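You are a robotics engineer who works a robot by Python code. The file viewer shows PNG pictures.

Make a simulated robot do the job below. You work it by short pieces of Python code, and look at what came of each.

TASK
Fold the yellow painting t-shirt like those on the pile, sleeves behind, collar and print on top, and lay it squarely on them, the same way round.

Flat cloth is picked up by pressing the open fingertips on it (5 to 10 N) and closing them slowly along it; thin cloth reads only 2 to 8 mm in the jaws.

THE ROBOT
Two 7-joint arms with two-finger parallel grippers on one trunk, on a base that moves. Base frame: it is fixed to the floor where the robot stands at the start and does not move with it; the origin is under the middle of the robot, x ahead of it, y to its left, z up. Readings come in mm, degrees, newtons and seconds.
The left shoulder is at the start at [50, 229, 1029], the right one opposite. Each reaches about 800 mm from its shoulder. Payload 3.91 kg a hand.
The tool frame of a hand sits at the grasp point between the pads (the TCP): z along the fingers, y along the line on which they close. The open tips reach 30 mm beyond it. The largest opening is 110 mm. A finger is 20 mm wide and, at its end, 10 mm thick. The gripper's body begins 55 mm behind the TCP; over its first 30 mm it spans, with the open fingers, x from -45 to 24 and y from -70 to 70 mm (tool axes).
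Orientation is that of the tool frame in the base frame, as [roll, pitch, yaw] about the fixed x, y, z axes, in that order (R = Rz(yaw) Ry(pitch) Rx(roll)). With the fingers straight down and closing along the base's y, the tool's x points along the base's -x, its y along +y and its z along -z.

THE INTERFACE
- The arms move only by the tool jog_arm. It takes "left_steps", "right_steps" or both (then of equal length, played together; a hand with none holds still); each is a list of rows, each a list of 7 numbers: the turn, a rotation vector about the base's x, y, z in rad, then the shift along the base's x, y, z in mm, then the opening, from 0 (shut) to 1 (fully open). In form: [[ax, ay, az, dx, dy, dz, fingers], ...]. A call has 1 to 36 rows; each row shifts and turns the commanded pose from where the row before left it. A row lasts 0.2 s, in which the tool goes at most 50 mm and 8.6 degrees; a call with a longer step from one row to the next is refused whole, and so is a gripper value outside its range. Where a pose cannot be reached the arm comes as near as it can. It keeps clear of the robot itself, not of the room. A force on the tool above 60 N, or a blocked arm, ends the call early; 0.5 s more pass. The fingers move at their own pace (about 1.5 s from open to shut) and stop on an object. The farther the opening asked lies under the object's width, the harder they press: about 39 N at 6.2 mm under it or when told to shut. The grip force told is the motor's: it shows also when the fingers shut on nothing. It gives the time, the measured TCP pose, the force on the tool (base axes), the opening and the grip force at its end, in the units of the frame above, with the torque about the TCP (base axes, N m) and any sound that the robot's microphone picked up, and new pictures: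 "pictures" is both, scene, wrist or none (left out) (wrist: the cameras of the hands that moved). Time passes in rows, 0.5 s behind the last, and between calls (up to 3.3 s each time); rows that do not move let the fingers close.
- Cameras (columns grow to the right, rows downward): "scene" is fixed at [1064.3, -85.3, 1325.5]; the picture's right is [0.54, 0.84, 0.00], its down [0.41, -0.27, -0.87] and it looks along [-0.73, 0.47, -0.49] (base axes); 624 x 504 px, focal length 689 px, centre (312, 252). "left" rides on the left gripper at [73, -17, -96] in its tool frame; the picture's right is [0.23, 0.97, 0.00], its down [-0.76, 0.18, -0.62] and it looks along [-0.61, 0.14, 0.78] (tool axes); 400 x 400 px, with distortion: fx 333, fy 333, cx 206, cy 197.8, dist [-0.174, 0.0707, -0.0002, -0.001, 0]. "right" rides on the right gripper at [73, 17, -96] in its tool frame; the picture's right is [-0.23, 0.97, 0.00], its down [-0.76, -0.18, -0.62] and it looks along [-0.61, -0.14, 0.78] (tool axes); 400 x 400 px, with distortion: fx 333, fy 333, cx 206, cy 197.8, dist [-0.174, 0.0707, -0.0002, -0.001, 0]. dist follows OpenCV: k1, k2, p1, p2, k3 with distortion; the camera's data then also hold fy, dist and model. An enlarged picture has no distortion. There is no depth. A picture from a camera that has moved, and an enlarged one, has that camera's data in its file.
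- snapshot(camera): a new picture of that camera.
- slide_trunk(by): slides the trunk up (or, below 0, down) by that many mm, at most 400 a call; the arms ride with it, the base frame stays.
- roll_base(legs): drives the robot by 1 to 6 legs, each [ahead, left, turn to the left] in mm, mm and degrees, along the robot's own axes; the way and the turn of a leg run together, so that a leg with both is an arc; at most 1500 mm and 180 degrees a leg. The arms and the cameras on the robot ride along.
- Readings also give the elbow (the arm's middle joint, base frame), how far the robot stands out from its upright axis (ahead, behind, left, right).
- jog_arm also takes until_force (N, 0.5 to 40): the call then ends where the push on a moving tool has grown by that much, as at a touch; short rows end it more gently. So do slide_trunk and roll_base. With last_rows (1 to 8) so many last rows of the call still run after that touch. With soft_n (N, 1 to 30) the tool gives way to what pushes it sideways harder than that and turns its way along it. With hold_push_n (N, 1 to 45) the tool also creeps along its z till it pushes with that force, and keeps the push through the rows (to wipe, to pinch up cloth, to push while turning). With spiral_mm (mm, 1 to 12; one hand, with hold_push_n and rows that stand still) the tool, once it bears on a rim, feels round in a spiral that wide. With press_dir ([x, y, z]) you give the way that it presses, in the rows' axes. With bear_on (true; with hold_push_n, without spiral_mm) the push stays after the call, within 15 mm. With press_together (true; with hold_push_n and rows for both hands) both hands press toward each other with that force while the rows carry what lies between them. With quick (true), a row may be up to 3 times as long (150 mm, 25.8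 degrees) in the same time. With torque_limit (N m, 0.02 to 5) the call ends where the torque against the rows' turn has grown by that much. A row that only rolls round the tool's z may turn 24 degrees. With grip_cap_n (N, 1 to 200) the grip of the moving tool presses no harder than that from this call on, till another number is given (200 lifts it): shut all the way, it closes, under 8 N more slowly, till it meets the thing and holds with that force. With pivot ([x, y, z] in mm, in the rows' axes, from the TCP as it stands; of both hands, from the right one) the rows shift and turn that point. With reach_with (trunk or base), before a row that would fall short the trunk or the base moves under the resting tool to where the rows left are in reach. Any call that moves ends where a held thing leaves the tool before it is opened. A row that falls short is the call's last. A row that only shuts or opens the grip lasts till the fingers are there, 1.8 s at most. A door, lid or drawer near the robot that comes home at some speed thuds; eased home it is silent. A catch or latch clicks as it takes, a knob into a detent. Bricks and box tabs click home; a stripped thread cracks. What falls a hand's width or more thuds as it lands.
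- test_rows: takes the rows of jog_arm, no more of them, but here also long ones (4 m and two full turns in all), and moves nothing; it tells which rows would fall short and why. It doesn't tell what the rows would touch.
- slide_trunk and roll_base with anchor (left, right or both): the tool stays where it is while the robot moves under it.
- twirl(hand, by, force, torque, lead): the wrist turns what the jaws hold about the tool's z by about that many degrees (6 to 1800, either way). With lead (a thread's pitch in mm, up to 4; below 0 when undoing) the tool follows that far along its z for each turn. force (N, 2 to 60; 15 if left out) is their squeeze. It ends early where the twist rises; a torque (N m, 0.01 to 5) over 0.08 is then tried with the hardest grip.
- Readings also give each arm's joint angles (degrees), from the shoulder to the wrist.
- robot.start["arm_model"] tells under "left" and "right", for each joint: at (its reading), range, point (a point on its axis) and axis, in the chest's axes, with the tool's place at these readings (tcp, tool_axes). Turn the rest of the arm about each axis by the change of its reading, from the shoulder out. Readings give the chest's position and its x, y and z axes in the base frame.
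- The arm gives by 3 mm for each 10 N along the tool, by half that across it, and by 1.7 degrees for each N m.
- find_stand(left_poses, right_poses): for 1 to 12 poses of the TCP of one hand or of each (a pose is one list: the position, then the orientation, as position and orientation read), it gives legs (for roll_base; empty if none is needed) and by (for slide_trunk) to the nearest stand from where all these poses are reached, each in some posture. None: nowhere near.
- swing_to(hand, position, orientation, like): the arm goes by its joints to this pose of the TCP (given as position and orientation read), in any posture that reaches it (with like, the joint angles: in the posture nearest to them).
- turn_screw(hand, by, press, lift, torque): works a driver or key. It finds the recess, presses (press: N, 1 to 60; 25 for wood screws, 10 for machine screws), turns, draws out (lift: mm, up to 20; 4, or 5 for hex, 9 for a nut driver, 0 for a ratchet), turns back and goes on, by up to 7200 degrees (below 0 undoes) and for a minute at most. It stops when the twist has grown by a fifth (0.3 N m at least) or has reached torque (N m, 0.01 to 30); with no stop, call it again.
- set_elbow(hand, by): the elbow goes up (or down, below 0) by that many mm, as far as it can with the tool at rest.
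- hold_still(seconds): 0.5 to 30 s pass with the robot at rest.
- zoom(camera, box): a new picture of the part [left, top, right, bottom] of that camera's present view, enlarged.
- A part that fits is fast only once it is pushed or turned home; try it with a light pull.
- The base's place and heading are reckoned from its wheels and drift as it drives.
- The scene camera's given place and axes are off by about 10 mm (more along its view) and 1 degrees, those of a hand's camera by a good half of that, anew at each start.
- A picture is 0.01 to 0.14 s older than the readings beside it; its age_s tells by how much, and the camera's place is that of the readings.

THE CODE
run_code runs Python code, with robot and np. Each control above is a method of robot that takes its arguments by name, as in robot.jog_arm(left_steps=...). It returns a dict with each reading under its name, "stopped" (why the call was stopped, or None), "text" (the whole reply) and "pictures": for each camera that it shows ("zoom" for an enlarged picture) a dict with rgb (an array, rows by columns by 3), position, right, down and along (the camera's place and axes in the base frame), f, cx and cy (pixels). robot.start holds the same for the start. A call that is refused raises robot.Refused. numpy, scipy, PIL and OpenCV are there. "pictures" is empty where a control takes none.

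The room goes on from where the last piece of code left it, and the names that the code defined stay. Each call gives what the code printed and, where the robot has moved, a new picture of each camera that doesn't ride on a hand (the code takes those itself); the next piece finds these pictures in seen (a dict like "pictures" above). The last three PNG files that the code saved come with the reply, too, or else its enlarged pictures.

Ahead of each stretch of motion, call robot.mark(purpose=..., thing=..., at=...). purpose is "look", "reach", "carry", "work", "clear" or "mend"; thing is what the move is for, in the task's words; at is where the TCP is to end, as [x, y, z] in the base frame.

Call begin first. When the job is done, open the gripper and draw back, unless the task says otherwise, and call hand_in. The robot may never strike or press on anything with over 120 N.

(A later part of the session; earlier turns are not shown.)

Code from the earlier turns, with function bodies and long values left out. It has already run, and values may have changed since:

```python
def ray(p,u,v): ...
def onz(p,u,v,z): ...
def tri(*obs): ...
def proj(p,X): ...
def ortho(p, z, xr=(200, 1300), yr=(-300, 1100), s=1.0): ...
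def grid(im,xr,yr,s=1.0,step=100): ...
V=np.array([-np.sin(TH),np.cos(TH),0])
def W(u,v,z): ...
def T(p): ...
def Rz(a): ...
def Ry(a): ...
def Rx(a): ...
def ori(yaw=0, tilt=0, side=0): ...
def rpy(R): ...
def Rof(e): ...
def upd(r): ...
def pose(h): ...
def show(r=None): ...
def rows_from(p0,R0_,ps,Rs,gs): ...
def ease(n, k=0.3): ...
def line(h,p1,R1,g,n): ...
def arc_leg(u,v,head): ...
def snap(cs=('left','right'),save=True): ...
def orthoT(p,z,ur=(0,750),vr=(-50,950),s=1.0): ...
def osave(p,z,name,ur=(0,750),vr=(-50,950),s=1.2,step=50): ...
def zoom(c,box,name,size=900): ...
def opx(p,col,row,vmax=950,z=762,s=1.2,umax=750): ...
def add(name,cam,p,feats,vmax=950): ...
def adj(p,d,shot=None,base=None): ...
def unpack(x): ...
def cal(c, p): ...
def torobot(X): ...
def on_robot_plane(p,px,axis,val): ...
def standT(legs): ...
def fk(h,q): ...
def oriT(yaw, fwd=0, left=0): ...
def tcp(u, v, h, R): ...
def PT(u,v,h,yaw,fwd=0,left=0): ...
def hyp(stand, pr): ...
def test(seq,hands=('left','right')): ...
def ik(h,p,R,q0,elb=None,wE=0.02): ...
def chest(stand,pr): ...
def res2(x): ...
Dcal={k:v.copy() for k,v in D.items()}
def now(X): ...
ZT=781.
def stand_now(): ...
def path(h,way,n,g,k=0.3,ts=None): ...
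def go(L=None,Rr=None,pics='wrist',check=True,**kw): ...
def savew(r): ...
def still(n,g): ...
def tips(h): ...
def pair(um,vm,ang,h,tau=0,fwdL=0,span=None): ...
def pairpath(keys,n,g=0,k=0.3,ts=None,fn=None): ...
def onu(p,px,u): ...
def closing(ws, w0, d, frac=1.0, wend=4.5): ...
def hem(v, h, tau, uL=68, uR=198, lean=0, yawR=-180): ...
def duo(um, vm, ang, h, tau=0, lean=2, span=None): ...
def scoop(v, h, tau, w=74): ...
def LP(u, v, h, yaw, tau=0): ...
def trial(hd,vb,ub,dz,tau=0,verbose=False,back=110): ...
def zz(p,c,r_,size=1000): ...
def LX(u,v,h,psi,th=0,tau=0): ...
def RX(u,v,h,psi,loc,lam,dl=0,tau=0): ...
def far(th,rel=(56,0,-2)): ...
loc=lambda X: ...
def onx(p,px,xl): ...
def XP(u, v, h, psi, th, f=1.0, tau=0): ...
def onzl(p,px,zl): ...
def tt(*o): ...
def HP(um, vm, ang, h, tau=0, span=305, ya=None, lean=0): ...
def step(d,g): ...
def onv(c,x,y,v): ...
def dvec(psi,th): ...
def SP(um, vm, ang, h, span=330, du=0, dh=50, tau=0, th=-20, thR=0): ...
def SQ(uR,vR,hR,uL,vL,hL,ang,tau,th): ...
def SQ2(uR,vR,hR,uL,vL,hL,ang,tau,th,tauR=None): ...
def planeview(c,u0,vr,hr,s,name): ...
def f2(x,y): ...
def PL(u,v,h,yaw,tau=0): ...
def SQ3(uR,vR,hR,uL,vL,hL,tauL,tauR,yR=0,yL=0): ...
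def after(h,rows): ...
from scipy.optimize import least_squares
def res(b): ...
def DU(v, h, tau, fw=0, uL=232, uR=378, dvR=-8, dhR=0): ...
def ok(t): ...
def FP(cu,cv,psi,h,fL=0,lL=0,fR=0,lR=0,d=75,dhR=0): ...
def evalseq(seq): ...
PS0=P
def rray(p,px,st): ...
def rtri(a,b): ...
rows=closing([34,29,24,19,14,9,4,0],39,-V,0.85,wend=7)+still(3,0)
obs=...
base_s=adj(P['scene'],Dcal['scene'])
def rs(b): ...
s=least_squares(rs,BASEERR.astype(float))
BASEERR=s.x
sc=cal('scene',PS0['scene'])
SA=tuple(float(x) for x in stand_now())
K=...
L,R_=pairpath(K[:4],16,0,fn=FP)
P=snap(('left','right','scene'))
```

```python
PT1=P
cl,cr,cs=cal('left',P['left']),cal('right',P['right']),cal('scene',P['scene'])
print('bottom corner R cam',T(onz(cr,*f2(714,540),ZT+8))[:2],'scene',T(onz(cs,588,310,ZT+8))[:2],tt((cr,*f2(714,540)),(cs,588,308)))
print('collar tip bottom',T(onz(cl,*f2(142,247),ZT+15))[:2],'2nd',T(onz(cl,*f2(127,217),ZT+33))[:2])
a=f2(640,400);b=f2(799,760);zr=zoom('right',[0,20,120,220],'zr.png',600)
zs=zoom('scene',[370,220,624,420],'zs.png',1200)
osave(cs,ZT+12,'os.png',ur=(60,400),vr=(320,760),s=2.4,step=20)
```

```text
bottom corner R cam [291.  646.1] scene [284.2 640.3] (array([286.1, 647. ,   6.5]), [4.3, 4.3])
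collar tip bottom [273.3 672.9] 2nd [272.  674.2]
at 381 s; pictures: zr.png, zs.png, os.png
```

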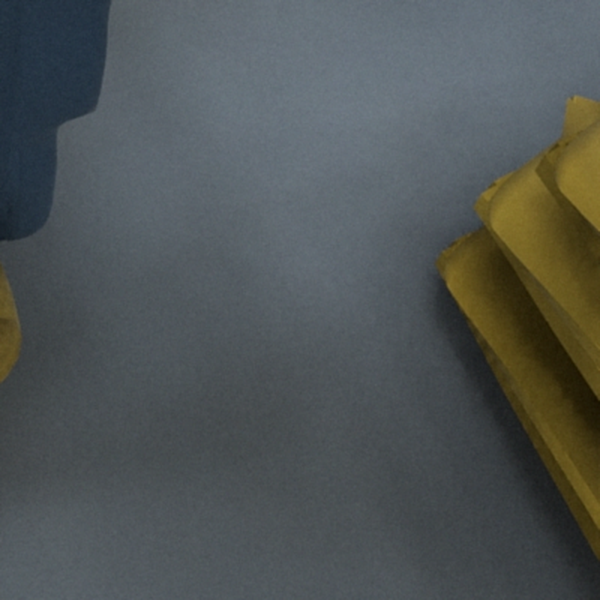

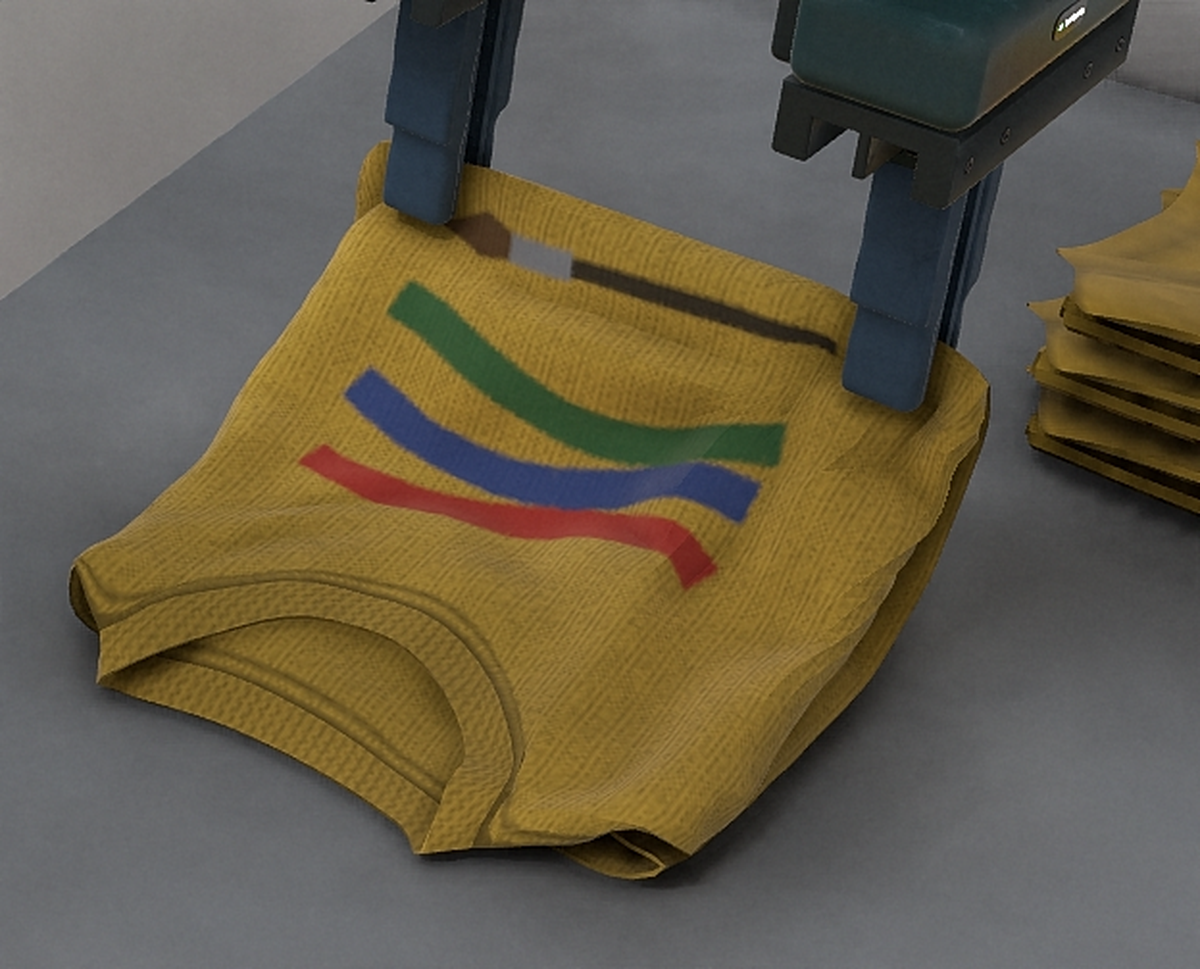

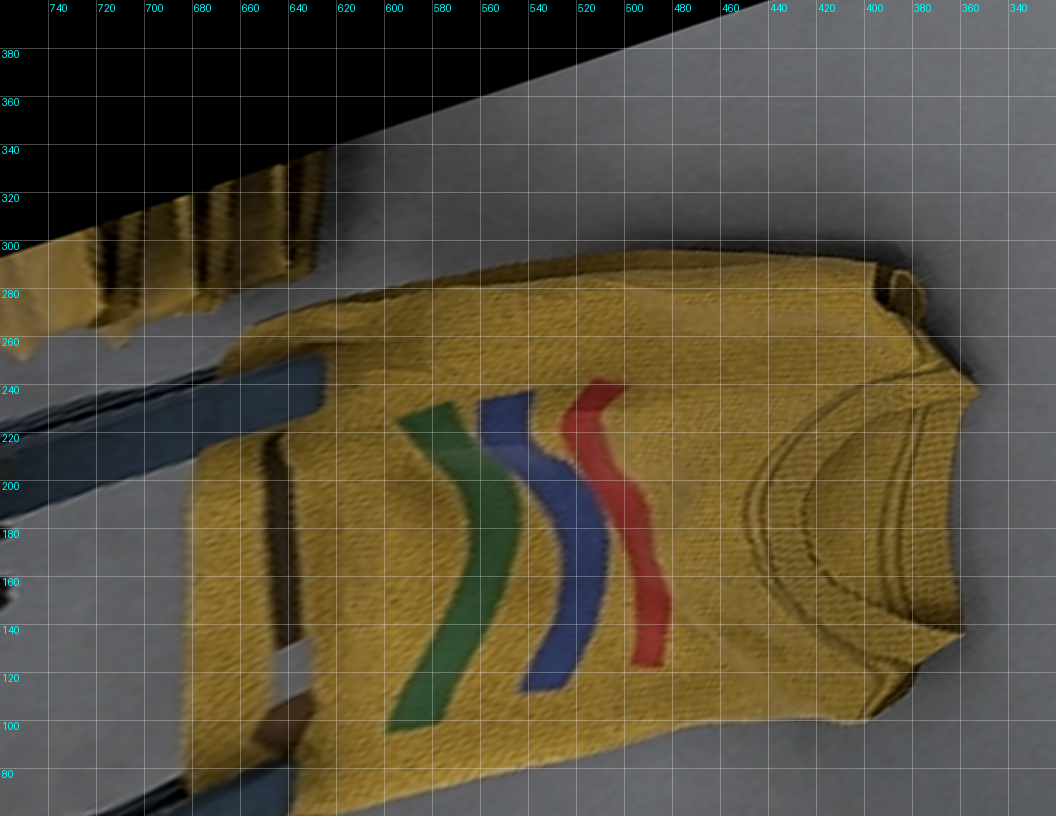

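```python
K2=[K[3],(204,628,66,97,-2,4,2,7,72),(228,692,38,105,0,8,10,14,72),(250,724,14,108,2,13,13,17,72),(278,736,1,108,5,16,17,19,72)]
evalseq([(SA,k) for k in K2[1:]])
robot.mark(purpose='carry',thing='yellow painting t-shirt',at=[float(x) for x in FP(*K2[-1])[0][0]])
L,R_=pairpath(K2,22,0,k=0.2,fn=FP)
r=go(L,R_,pics=None)
P=snap(('left','right','scene'))
print(tips('left'),tips('right'))
```

```text
(-248.99733055507073, 330.68459198524636, 20.4) (204, 628, 66, 97) eL 0 eR 0 DL 436 DR 583 elbow v 813 cam v 673 j7 15.0 94.0 j5 90.0 -90.0 wrists 136.0
(-248.99733055507073, 330.68459198524636, 20.4) (228, 692, 38, 105) eL 0 eR 0 DL 491 DR 574 elbow v 814 cam v 797 j7 -29.0 128.0 j5 86.0 -97.0 wrists 146.0
(-248.99733055507073, 330.68459198524636, 20.4) (250, 724, 14, 108) eL 0 eR 0 DL 539 DR 571 elbow v 791 cam v 854 j7 -62.0 154.0 j5 82.0 -100.0 wrists 155.0
(-248.99733055507073, 330.68459198524636, 20.4) (278, 736, 1, 108) eL 0 eR 0 DL 571 DR 572 elbow v 759 cam v 867 j7 -80.0 168.0 j5 79.0 -104.0 wrists 160.0
every row is in reach
left max step [17.7  6.8] start off [-0.1 -0.8 -2.8]
right max step [10.2  6.6] start off [ 0.4 -1.4 -3.6]
stopped: None t 385.9
left T [273.9 799.4 917.5] rpy [174.6 -15.8 111.9] F [0.7, 0.0, 0.2] w 5.9 g 29.2 elbowT [ -41.3  754.9 1124. ] q [92.0, 22.2, -99.4, 48.5, 80.6, -81.7, -81.1]
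right T [271.2 654.5 915.3] rpy [-161.5   18.   -63.8] F [0.8, 1.0, -0.2] w 4.5 g 24.7 elbowT [ 135.3  304.3 1109. ] q [88.7, -9.8, -95.0, 47.6, -101.0, 63.5, 167.7]
base [171.8, 230.6, 39.9] [-249.1  330.7    0. ] chest [172.8, 227.4, 1117.3] out [700.0, 300.0, 390.0, 300.0]
["left joints allow a turn about the tool's z of: [90.0, -250.0]", "right joints allow a turn about the tool's z of: [0.0, -340.0]", 'stops so far: 1']
[276.3 807.7 107.8] [279.7 664.3 107.2]
at 386 s; pictures: scene, left.png, right.png, scene.png
```

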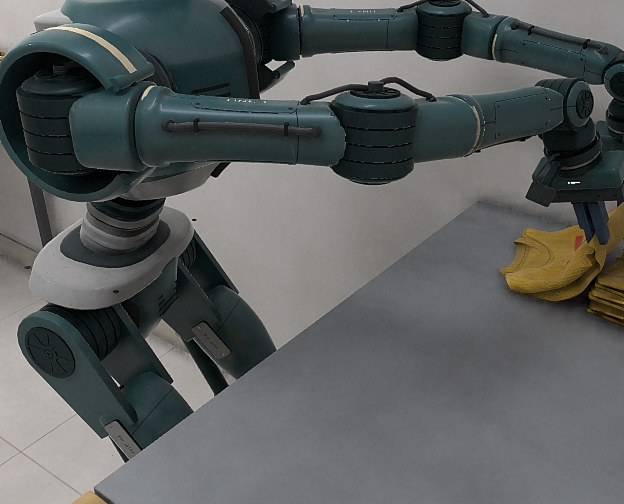

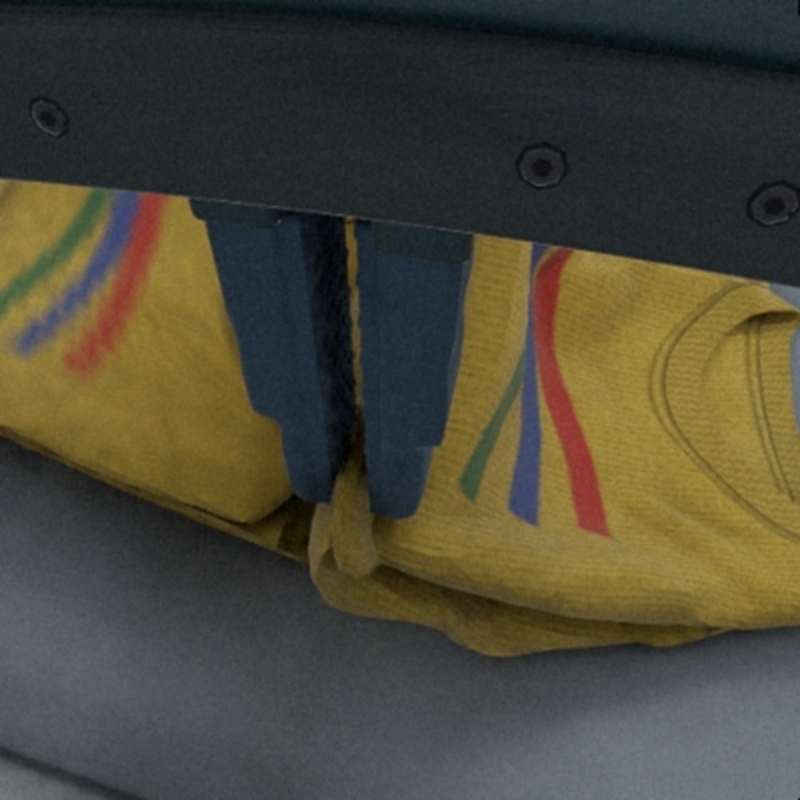

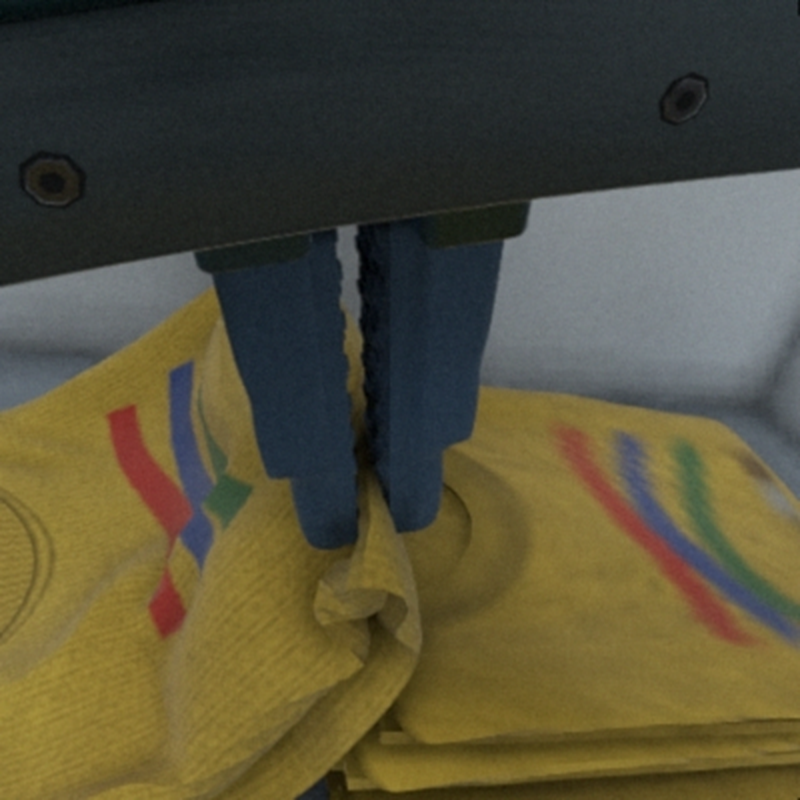

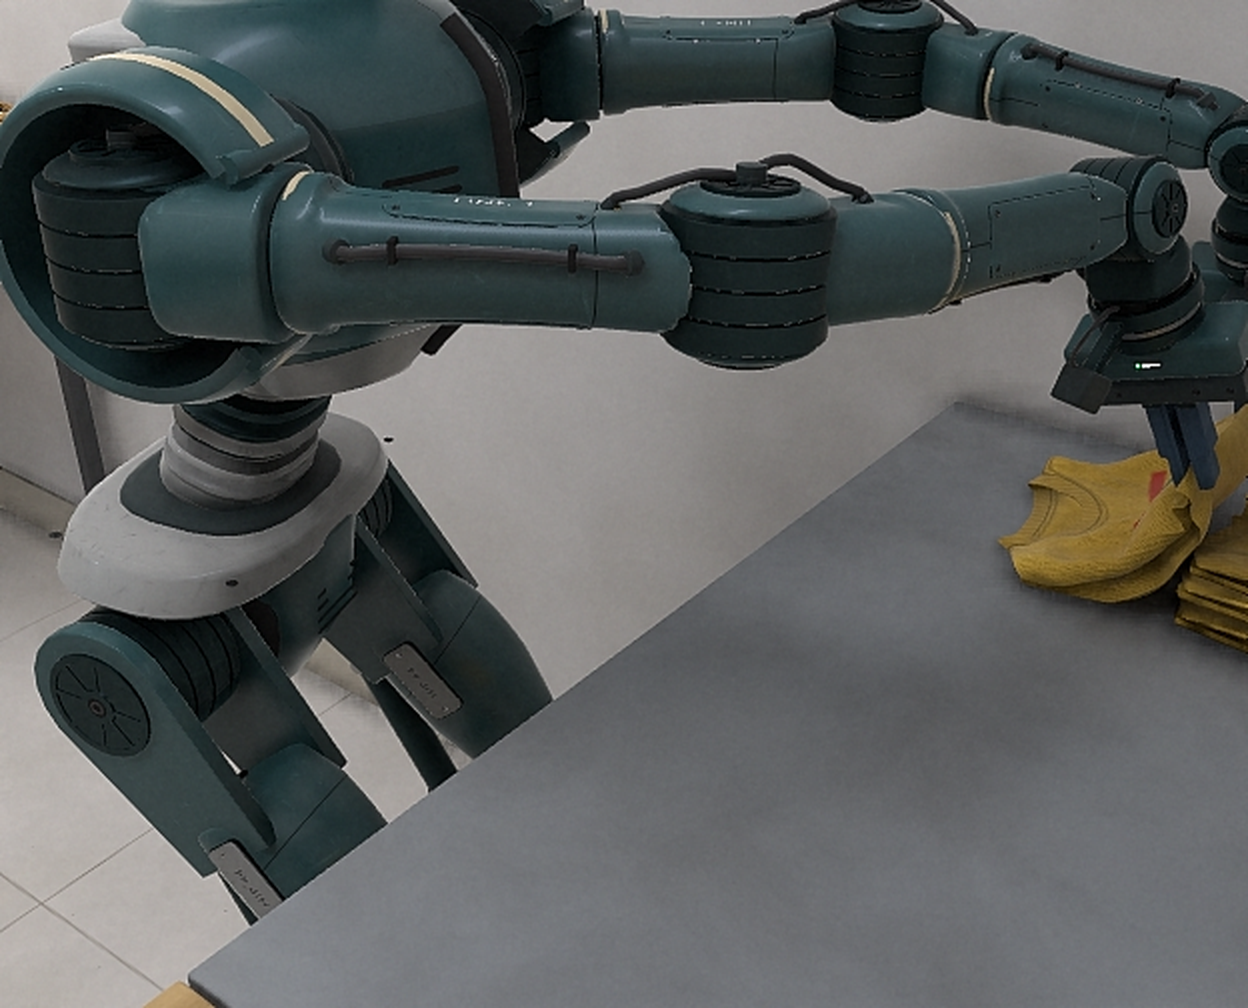

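```python
PT2=P
cl,cr,cs=cal('left',P['left']),cal('right',P['right']),cal('scene',P['scene'])
print('red left end',tt((cl,*f2(80,368)),(cr,*f2(568,428))))
print('blue left end',tt((cl,*f2(25,350)),(cr,*f2(624,434))))
osave(cl,ZT+56,'oL.png',ur=(80,540),vr=(580,920),s=2.2,step=20)
osave(cr,ZT+56,'oR.png',ur=(80,540),vr=(580,920),s=2.2,step=20)
zs=zoom('scene',[484,180,624,340],'zs.png',900)
print('wall',[T(onz(cl,*f2(*q),ZT))[:2].round() for q in [(0,752),(120,797)]])
```

```text
red left end (array([402.5, 776.8,  60.6]), [1.3, 1.3])
blue left end (array([430. , 773.4,  61.6]), [1.4, 1.4])
wall [array([420., 921.]), array([364., 920.])]
at 386 s; pictures: oL.png, oR.png, zs.png
```

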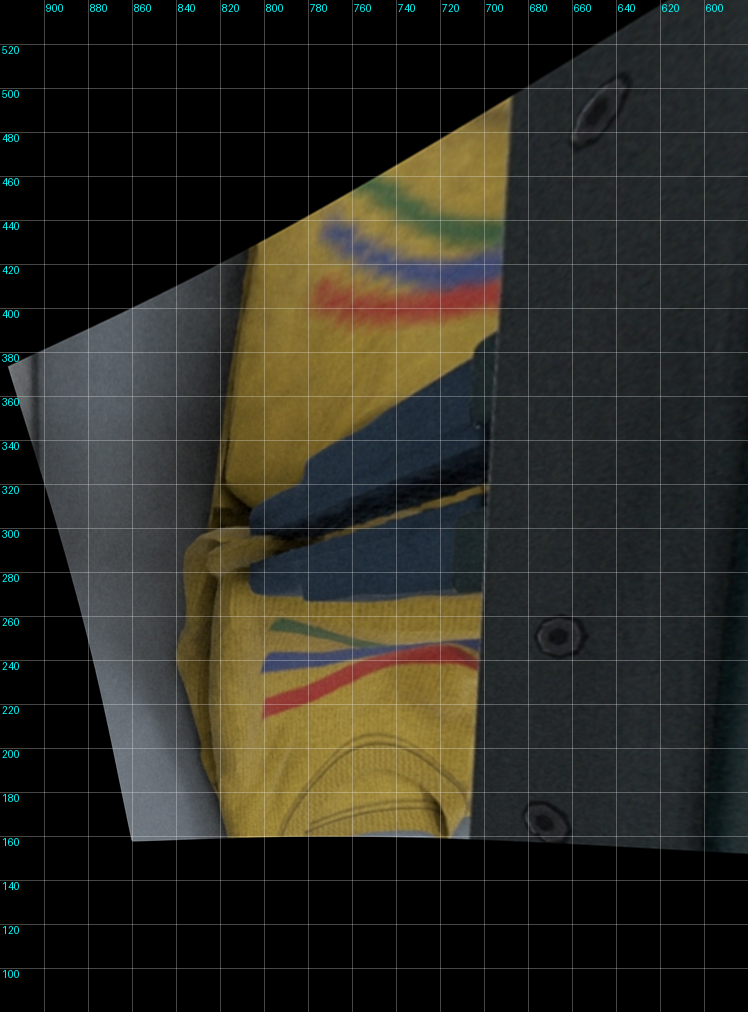

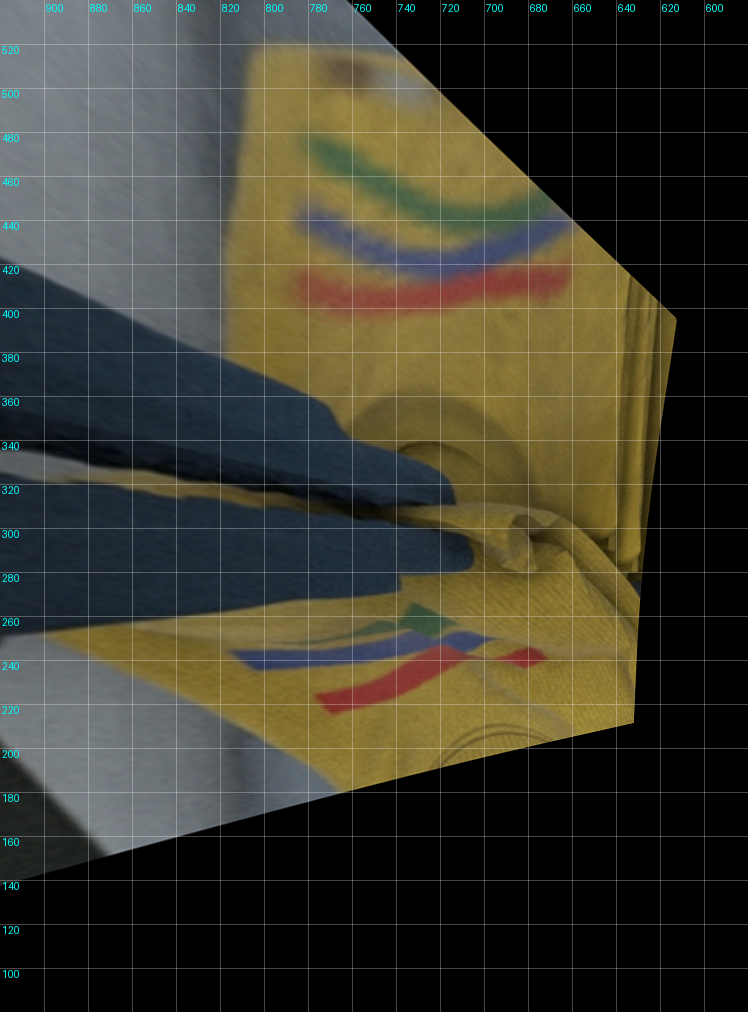

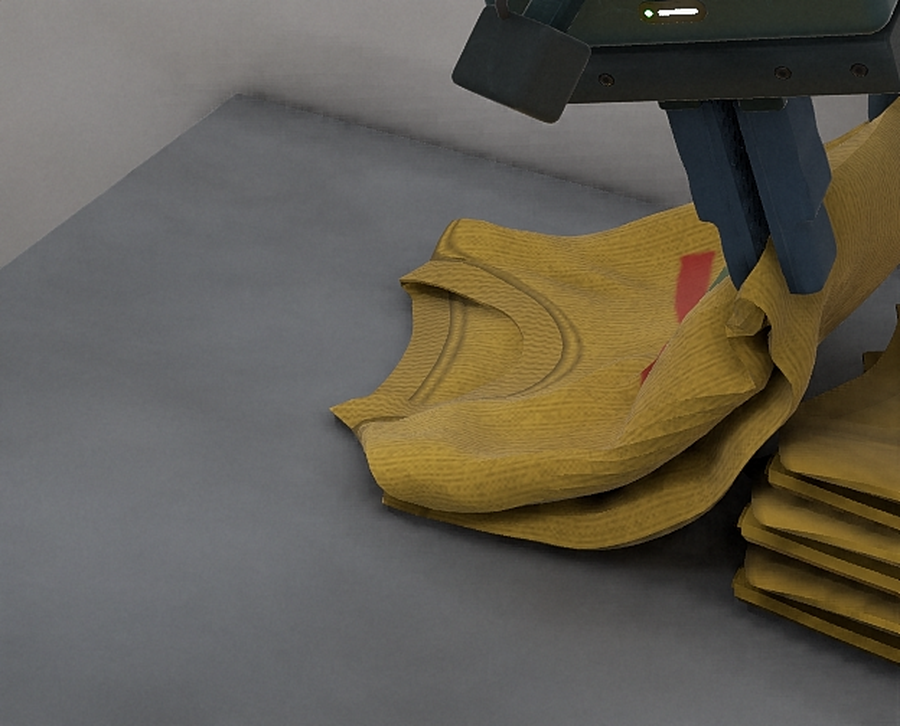

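```python
SB=(-132,400,11.5,89)
leg=arc_leg(SB[0],SB[1],19.5+SB[2]);print(leg)
robot.mark(purpose='carry',thing='yellow painting t-shirt',at=[float(x) for x in W(458,785,ZT+136)])
r=upd(robot.roll_base(legs=[[x*0.5 for x in leg]]));show(r)
print([l for l in r['text'].split('\n') if 'stop' in l or 'block' in l or 'sound' in l])
P=snap(('left','right','scene'))
print(tips('left'),tips('right'),stand_now())
```

```text
[131.75479847152855, 34.472864165377246, -8.899999999999999]
stopped: None t 387.3
left T [368.1 793.2 917.8] rpy [174.6 -15.8 107.3] F [0.2, 0.0, -0.3] w 5.9 g 29.1 elbowT [  50.   773.5 1124.1] q [92.0, 22.2, -99.4, 48.3, 80.7, -81.7, -81.2]
right T [353.3 648.8 915.2] rpy [-161.5   17.9  -68.3] F [0.8, 1.2, -0.1] w 4.5 g 24.5 elbowT [ 190.4  310.3 1109.1] q [88.7, -9.7, -95.0, 47.6, -101.0, 63.5, 167.6]
base [214.3, 281.6, 35.3] [-192.   364.6    0. ] chest [215.0, 281.4, 1117.1] out [700.0, 300.0, 390.0, 300.0]
['stops so far: 1']
[371.2 801.2 108.1] [362.5 657.9 107.1] (np.float64(-192.00518151184005), np.float64(364.60589719943556), 15.799999999999997, 87.89999999999986)
at 387 s; pictures: scene, left.png, right.png, scene.png
```

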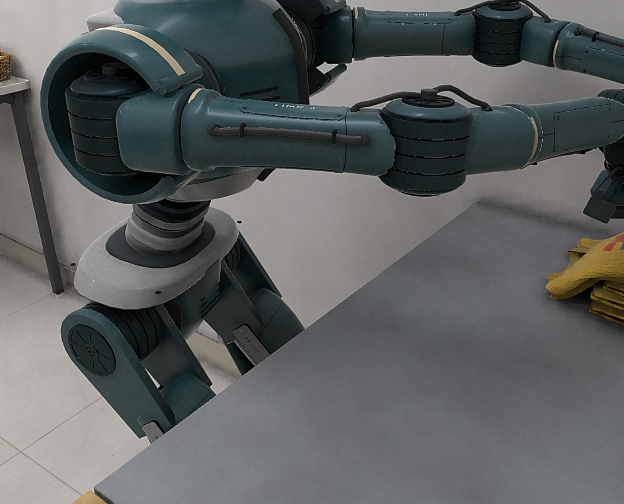

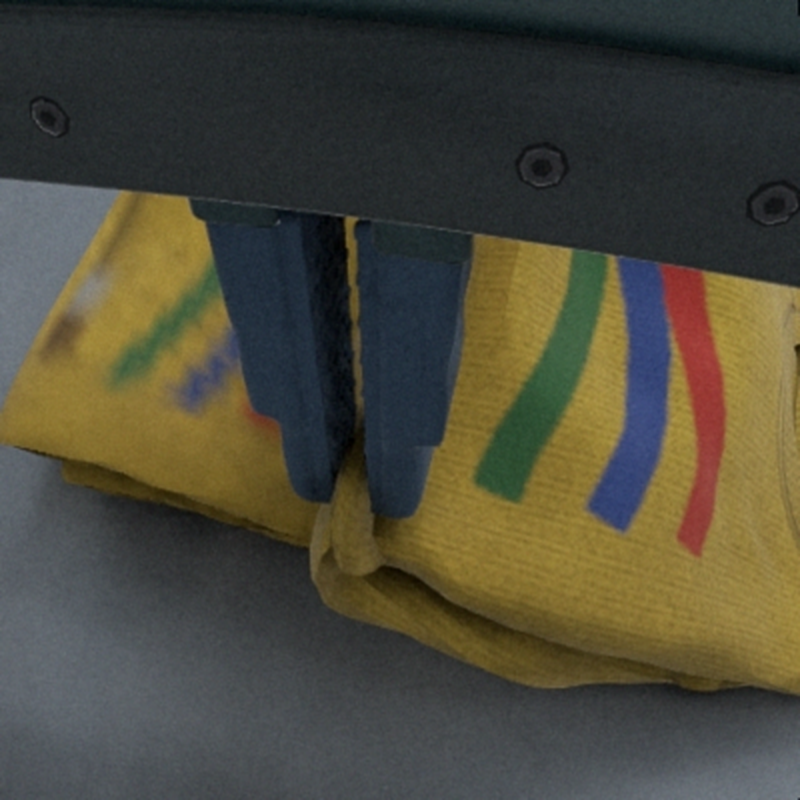

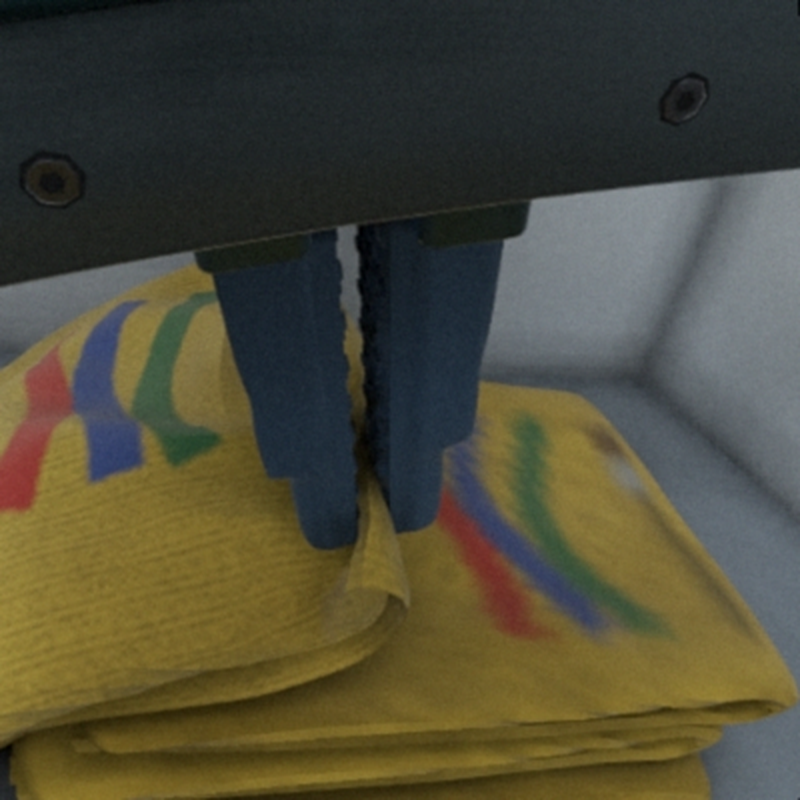

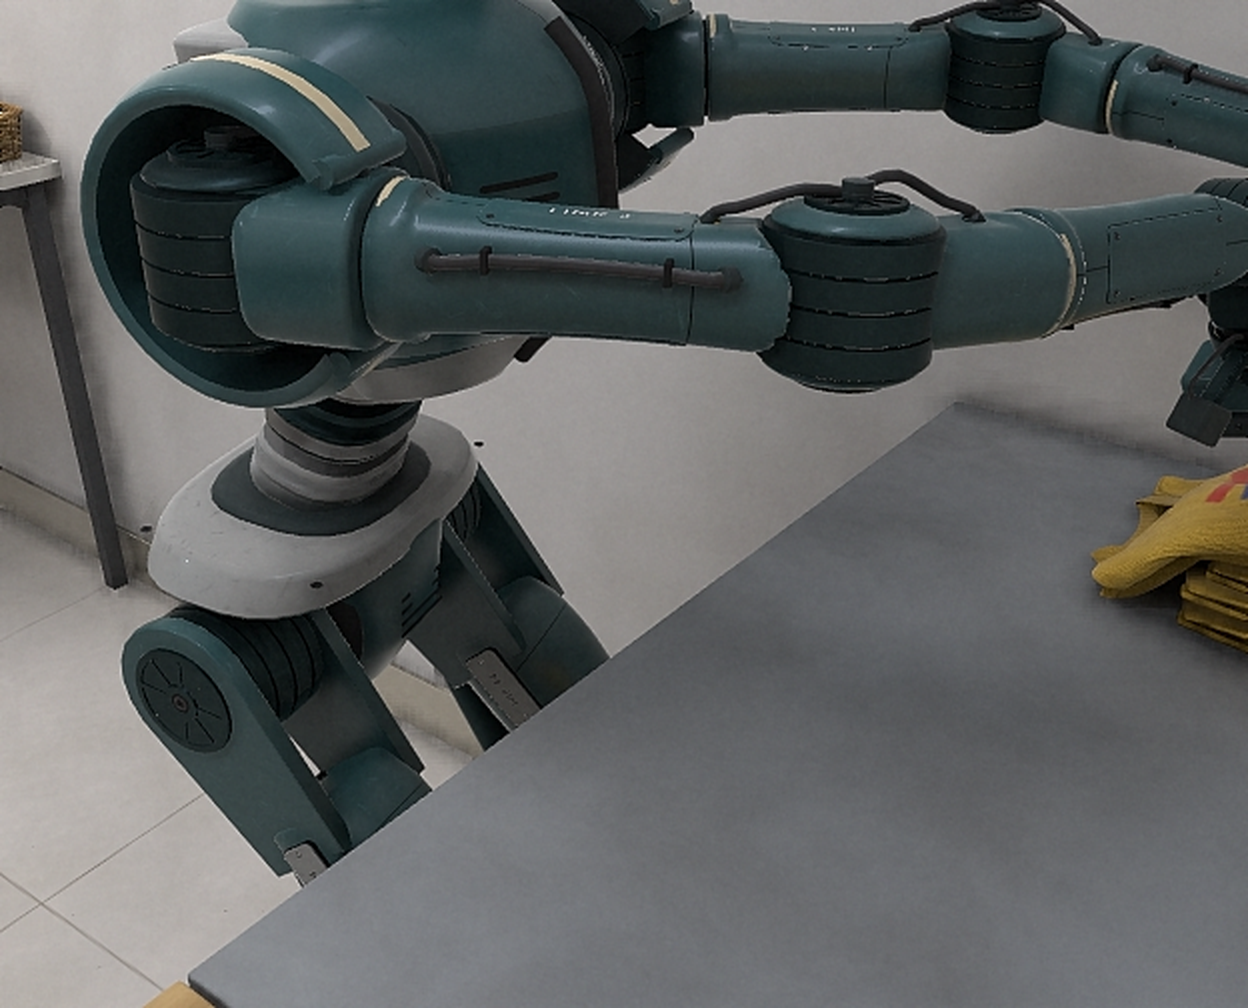

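```python
PT3=P
zs_prev=zs
zs=zoom('scene',[484,180,624,340],'zs.png',900)
cl,cr,cs=cal('left',P['left']),cal('right',P['right']),cal('scene',P['scene'])
print('green left end',tt((cl,*f2(118,378)),(cr,*f2(526,422))))
print('ferrule',tt((cl,*f2(90,293)),(cr,*f2(624,474))))
print('brush tip',tt((cl,*f2(60,338)),(cr,*f2(604,440))))
osave(cl,ZT+58,'oL.png',ur=(200,560),vr=(580,900),s=2.6,step=20)
osave(cr,ZT+58,'oR.png',ur=(200,560),vr=(580,900),s=2.6,step=20)
```

```text
green left end (array([475.2, 764. ,  60.8]), [0.1, 0.1])
ferrule (array([503.1, 727.9,  59.5]), [1.3, 1.3])
brush tip (array([506.6, 749.5,  61.6]), [0.9, 0.9])
at 387 s; pictures: zs.png, oL.png, oR.png
```

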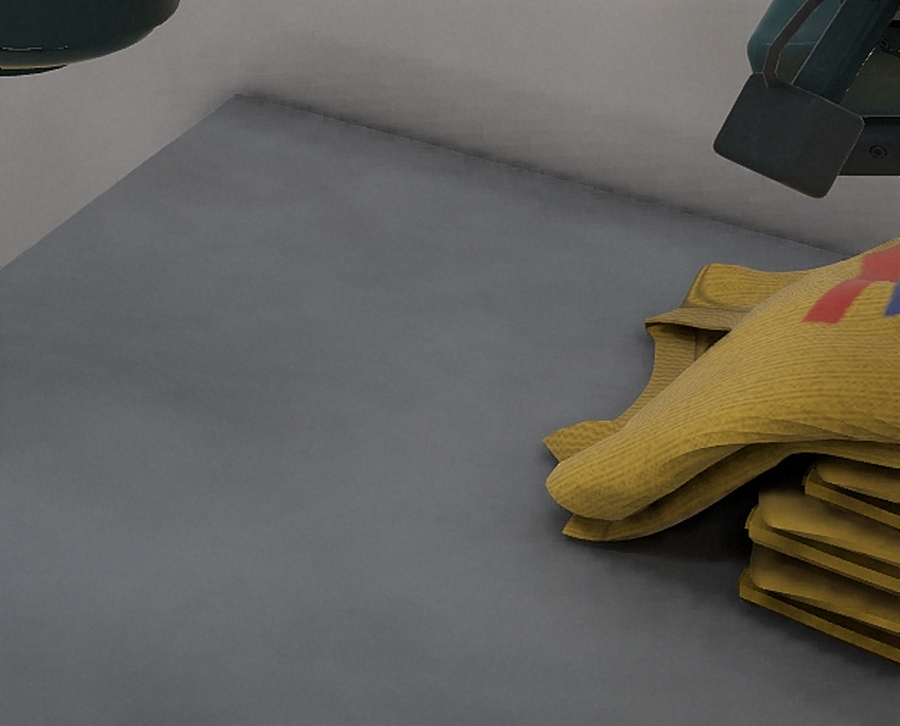

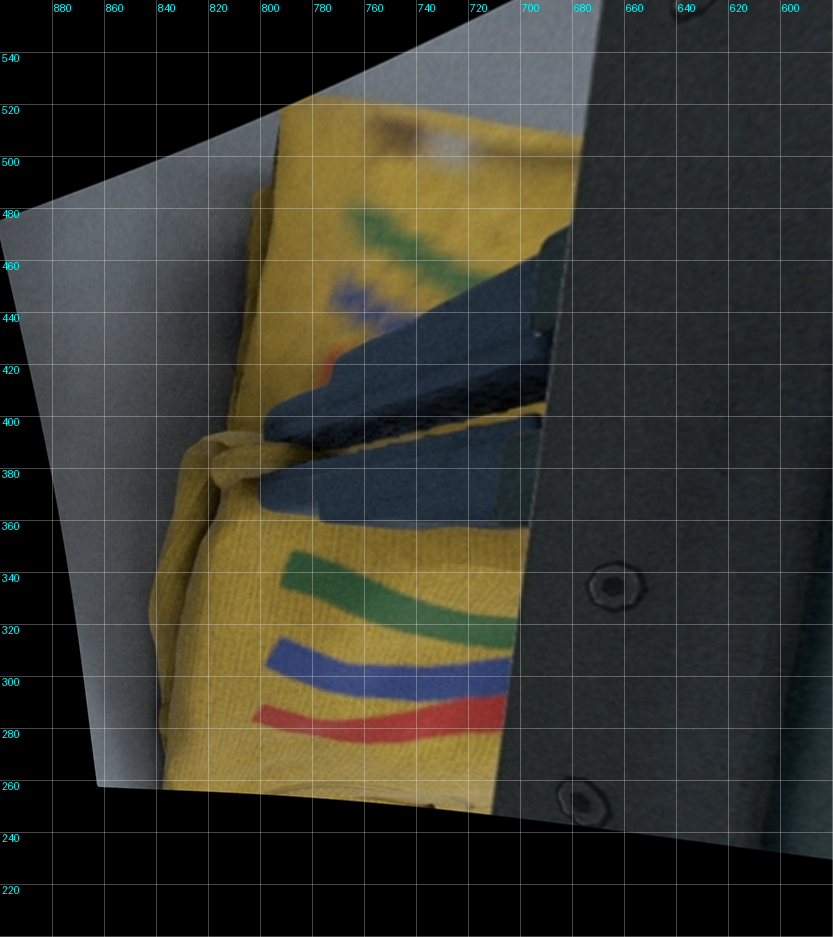

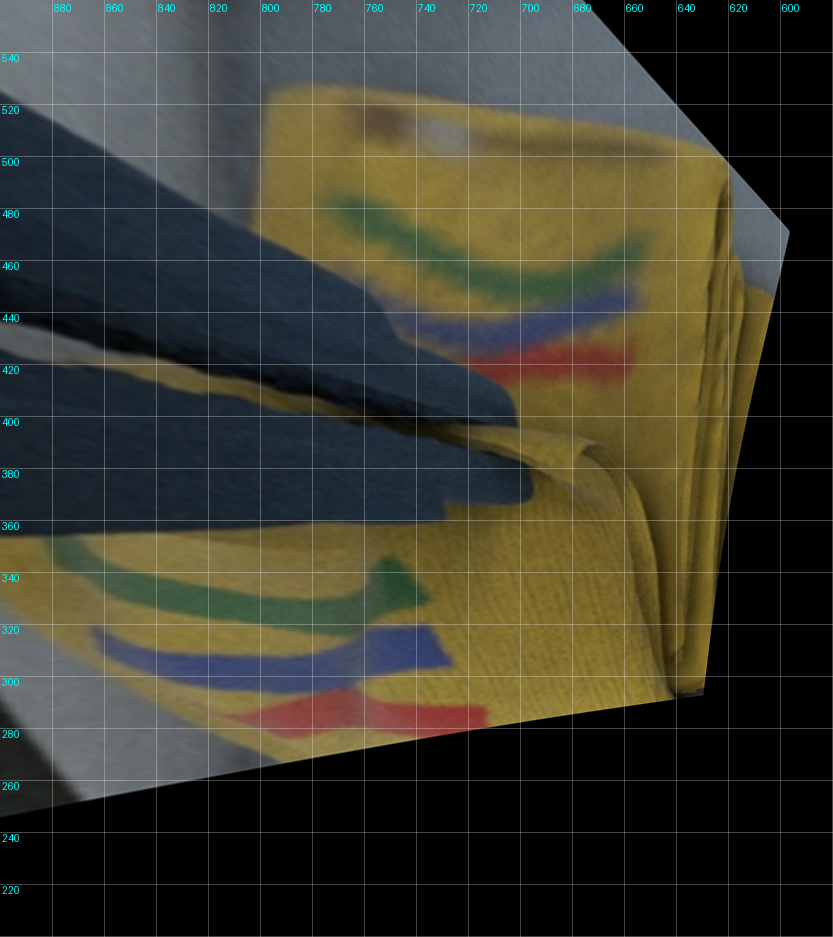

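```python
SB=(-122,393,11.6,89)
leg=arc_leg(SB[0],SB[1],19.5+SB[2]);print(leg)
robot.mark(purpose='carry',thing='yellow painting t-shirt',at=[float(x) for x in W(468,775,ZT+136)])
r=upd(robot.roll_base(legs=[leg]));show(r)
print([l for l in r['text'].split('\n') if 'stop' in l or 'block' in l or 'sound' in l])
P=snap(('left','right'))
print(tips('left'),tips('right'),stand_now())
zs=zoom('scene',[484,180,624,340],'zs.png',900)
```

```text
[74.75501522010788, 11.008832828663001, -4.199999999999996]
stopped: stopped in leg 1: the robot was blocked (the scanner: something stands in the base's way); the commanded pose is now the measured one t 391.0
left T [431.  785.4 917.8] rpy [174.6 -15.8 104.6] F [0.2, 0.1, -0.1] w 5.9 g 29.1 elbowT [ 111.9  780.3 1123.8] q [92.0, 22.1, -99.4, 48.3, 80.7, -81.7, -81.3]
right T [409.5 641.5 915.3] rpy [-161.5   17.9  -70.9] F [0.8, 0.8, -0.1] w 4.5 g 24.3 elbowT [ 231.   310.8 1108.9] q [88.7, -9.7, -94.9, 47.6, -101.0, 63.5, 167.6]
base [247.4, 311.9, 33.0] [-150.7  382.1    0. ] chest [250.2, 313.2, 1117.4] out [700.0, 300.0, 390.0, 300.0]
['stops so far: 2', "stopped in leg 1: the robot was blocked (the scanner: something stands in the base's way); the commanded pose is now the measured one"]
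[434.5 793.2 108.1] [419.1 650.2 107.2] (np.float64(-150.68940032190574), np.float64(382.1189273388907), 13.5, 88.20000000000005)
at 392 s; pictures: scene, left.png, right.png, zs.png
```

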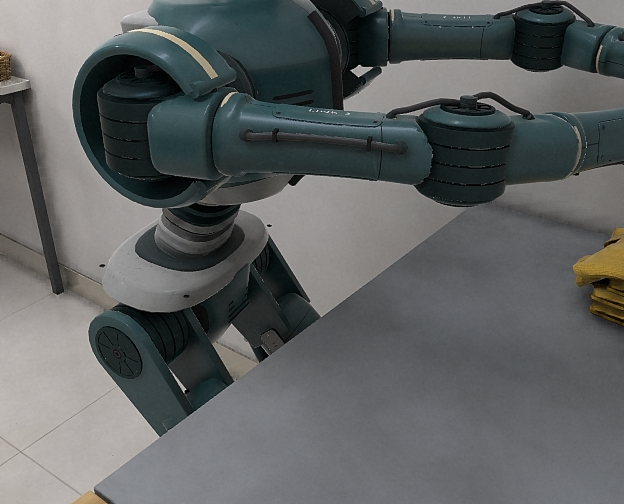

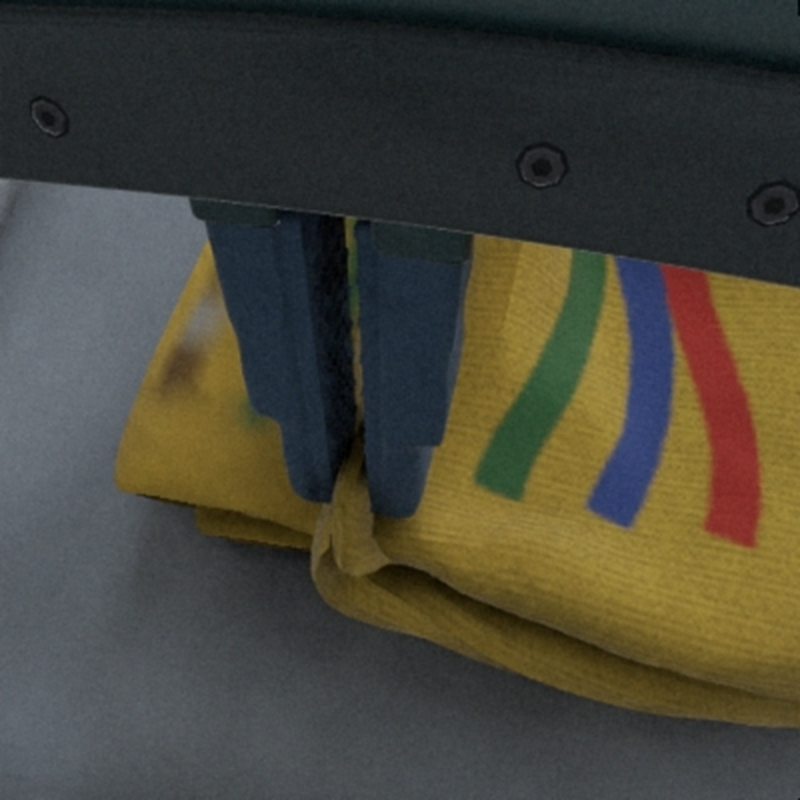

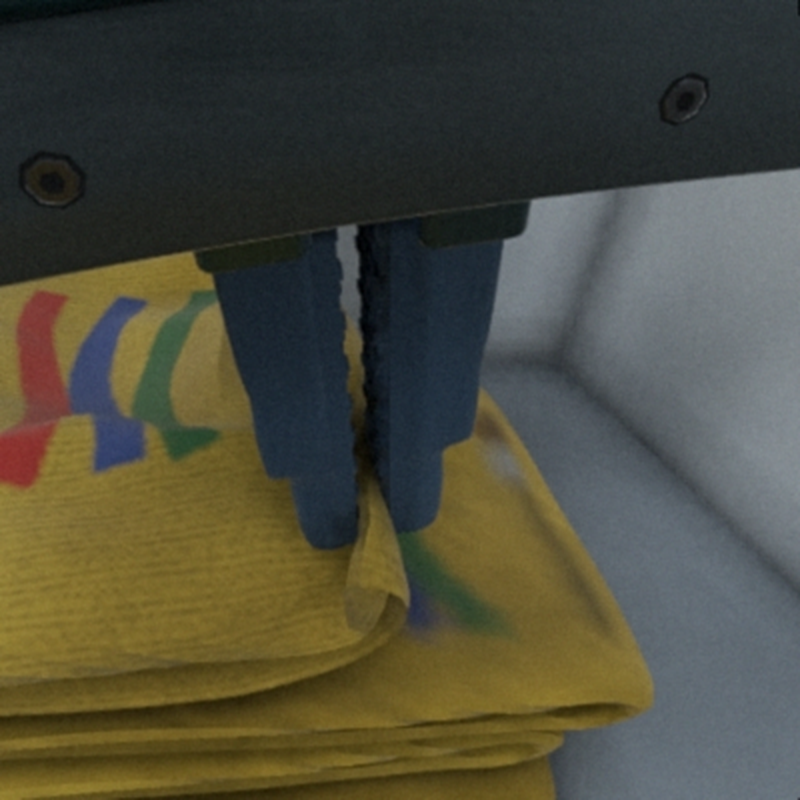

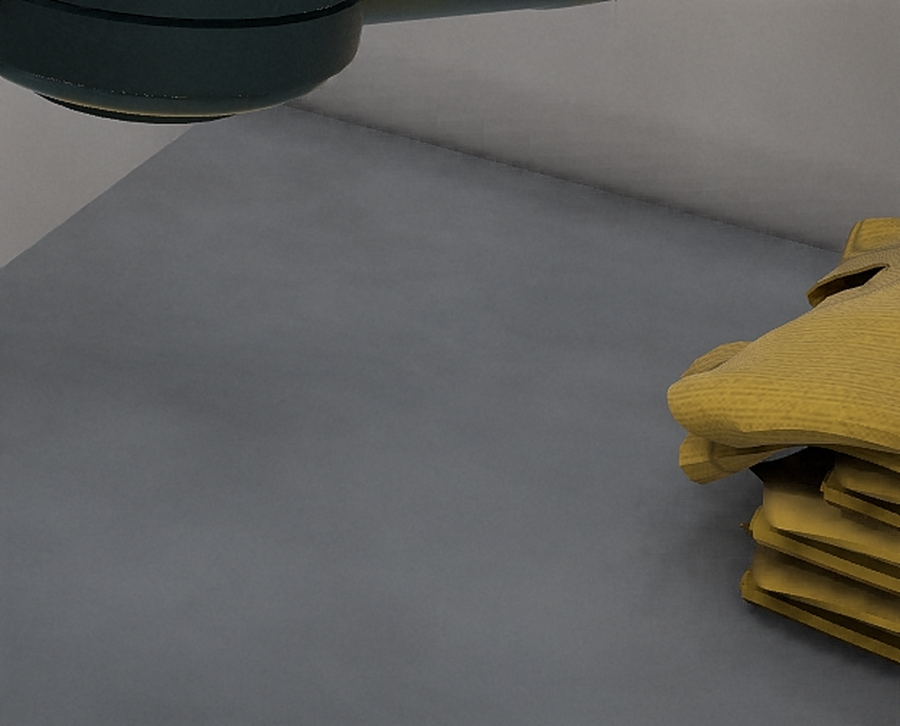

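```python
PT4=P
cl,cr=cal('left',P['left']),cal('right',P['right'])
print('ferrule',tt((cl,*f2(203,325)),(cr,*f2(505,464))))
print('far left corner',T(onz(cl,*f2(118,485),ZT+53))[:2],'far right',T(onz(cr,*f2(652,700),ZT+53))[:2])
print('2nd: left',T(onz(cl,*f2(197,530),ZT+32))[:2],'right',T(onz(cr,*f2(560,742),ZT+32))[:2],'3rd right',T(onz(cr,*f2(553,790),ZT+12))[:2])
osave(cl,ZT+57,'oL.png',ur=(280,580),vr=(580,900),s=2.6,step=20)
osave(cr,ZT+57,'oR.png',ur=(280,580),vr=(580,900),s=2.6,step=20)
SC=tuple(float(x) for x in stand_now())
evalseq([(SC,k) for k in [(460,716,-6,104,15,17,22,21,72),(490,709,-6,90,23,16,28,22,72),(490,709,-6,78,23,16,28,22,72),(512,707,-6,80,29,16,33,24,72)]])
```

```text
ferrule (array([512. , 726.5,  57.2]), [1.6, 1.6])
far left corner [530.3 787.6] far right [508.2 621.9]
2nd: left [507.9 796.2] right [488.7 627. ] 3rd right [492.2 622.1]
(-150.68940032190574, 382.1189273388907, 13.5) (460, 716, -6, 104) eL 0 eR 0 DL 579 DR 581 elbow v 766 cam v 846 j7 -78.0 161.0 j5 75.0 -102.0 wrists 163.0
(-150.68940032190574, 382.1189273388907, 13.5) (490, 709, -6, 90) eL 0 eR 0 DL 582 DR 584 elbow v 761 cam v 841 j7 -75.0 160.0 j5 72.0 -107.0 wrists 168.0
(-150.68940032190574, 382.1189273388907, 13.5) (490, 709, -6, 78) eL 0 eR 0 DL 583 DR 586 elbow v 759 cam v 841 j7 -74.0 160.0 j5 72.0 -107.0 wrists 168.0
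(-150.68940032190574, 382.1189273388907, 13.5) (512, 707, -6, 80) eL 0 eR 0 DL 586 DR 587 elbow v 754 cam v 839 j7 -72.0 159.0 j5 70.0 -110.0 wrists 174.0
every row is in reach
at 392 s; pictures: scene, oL.png, oR.png
```

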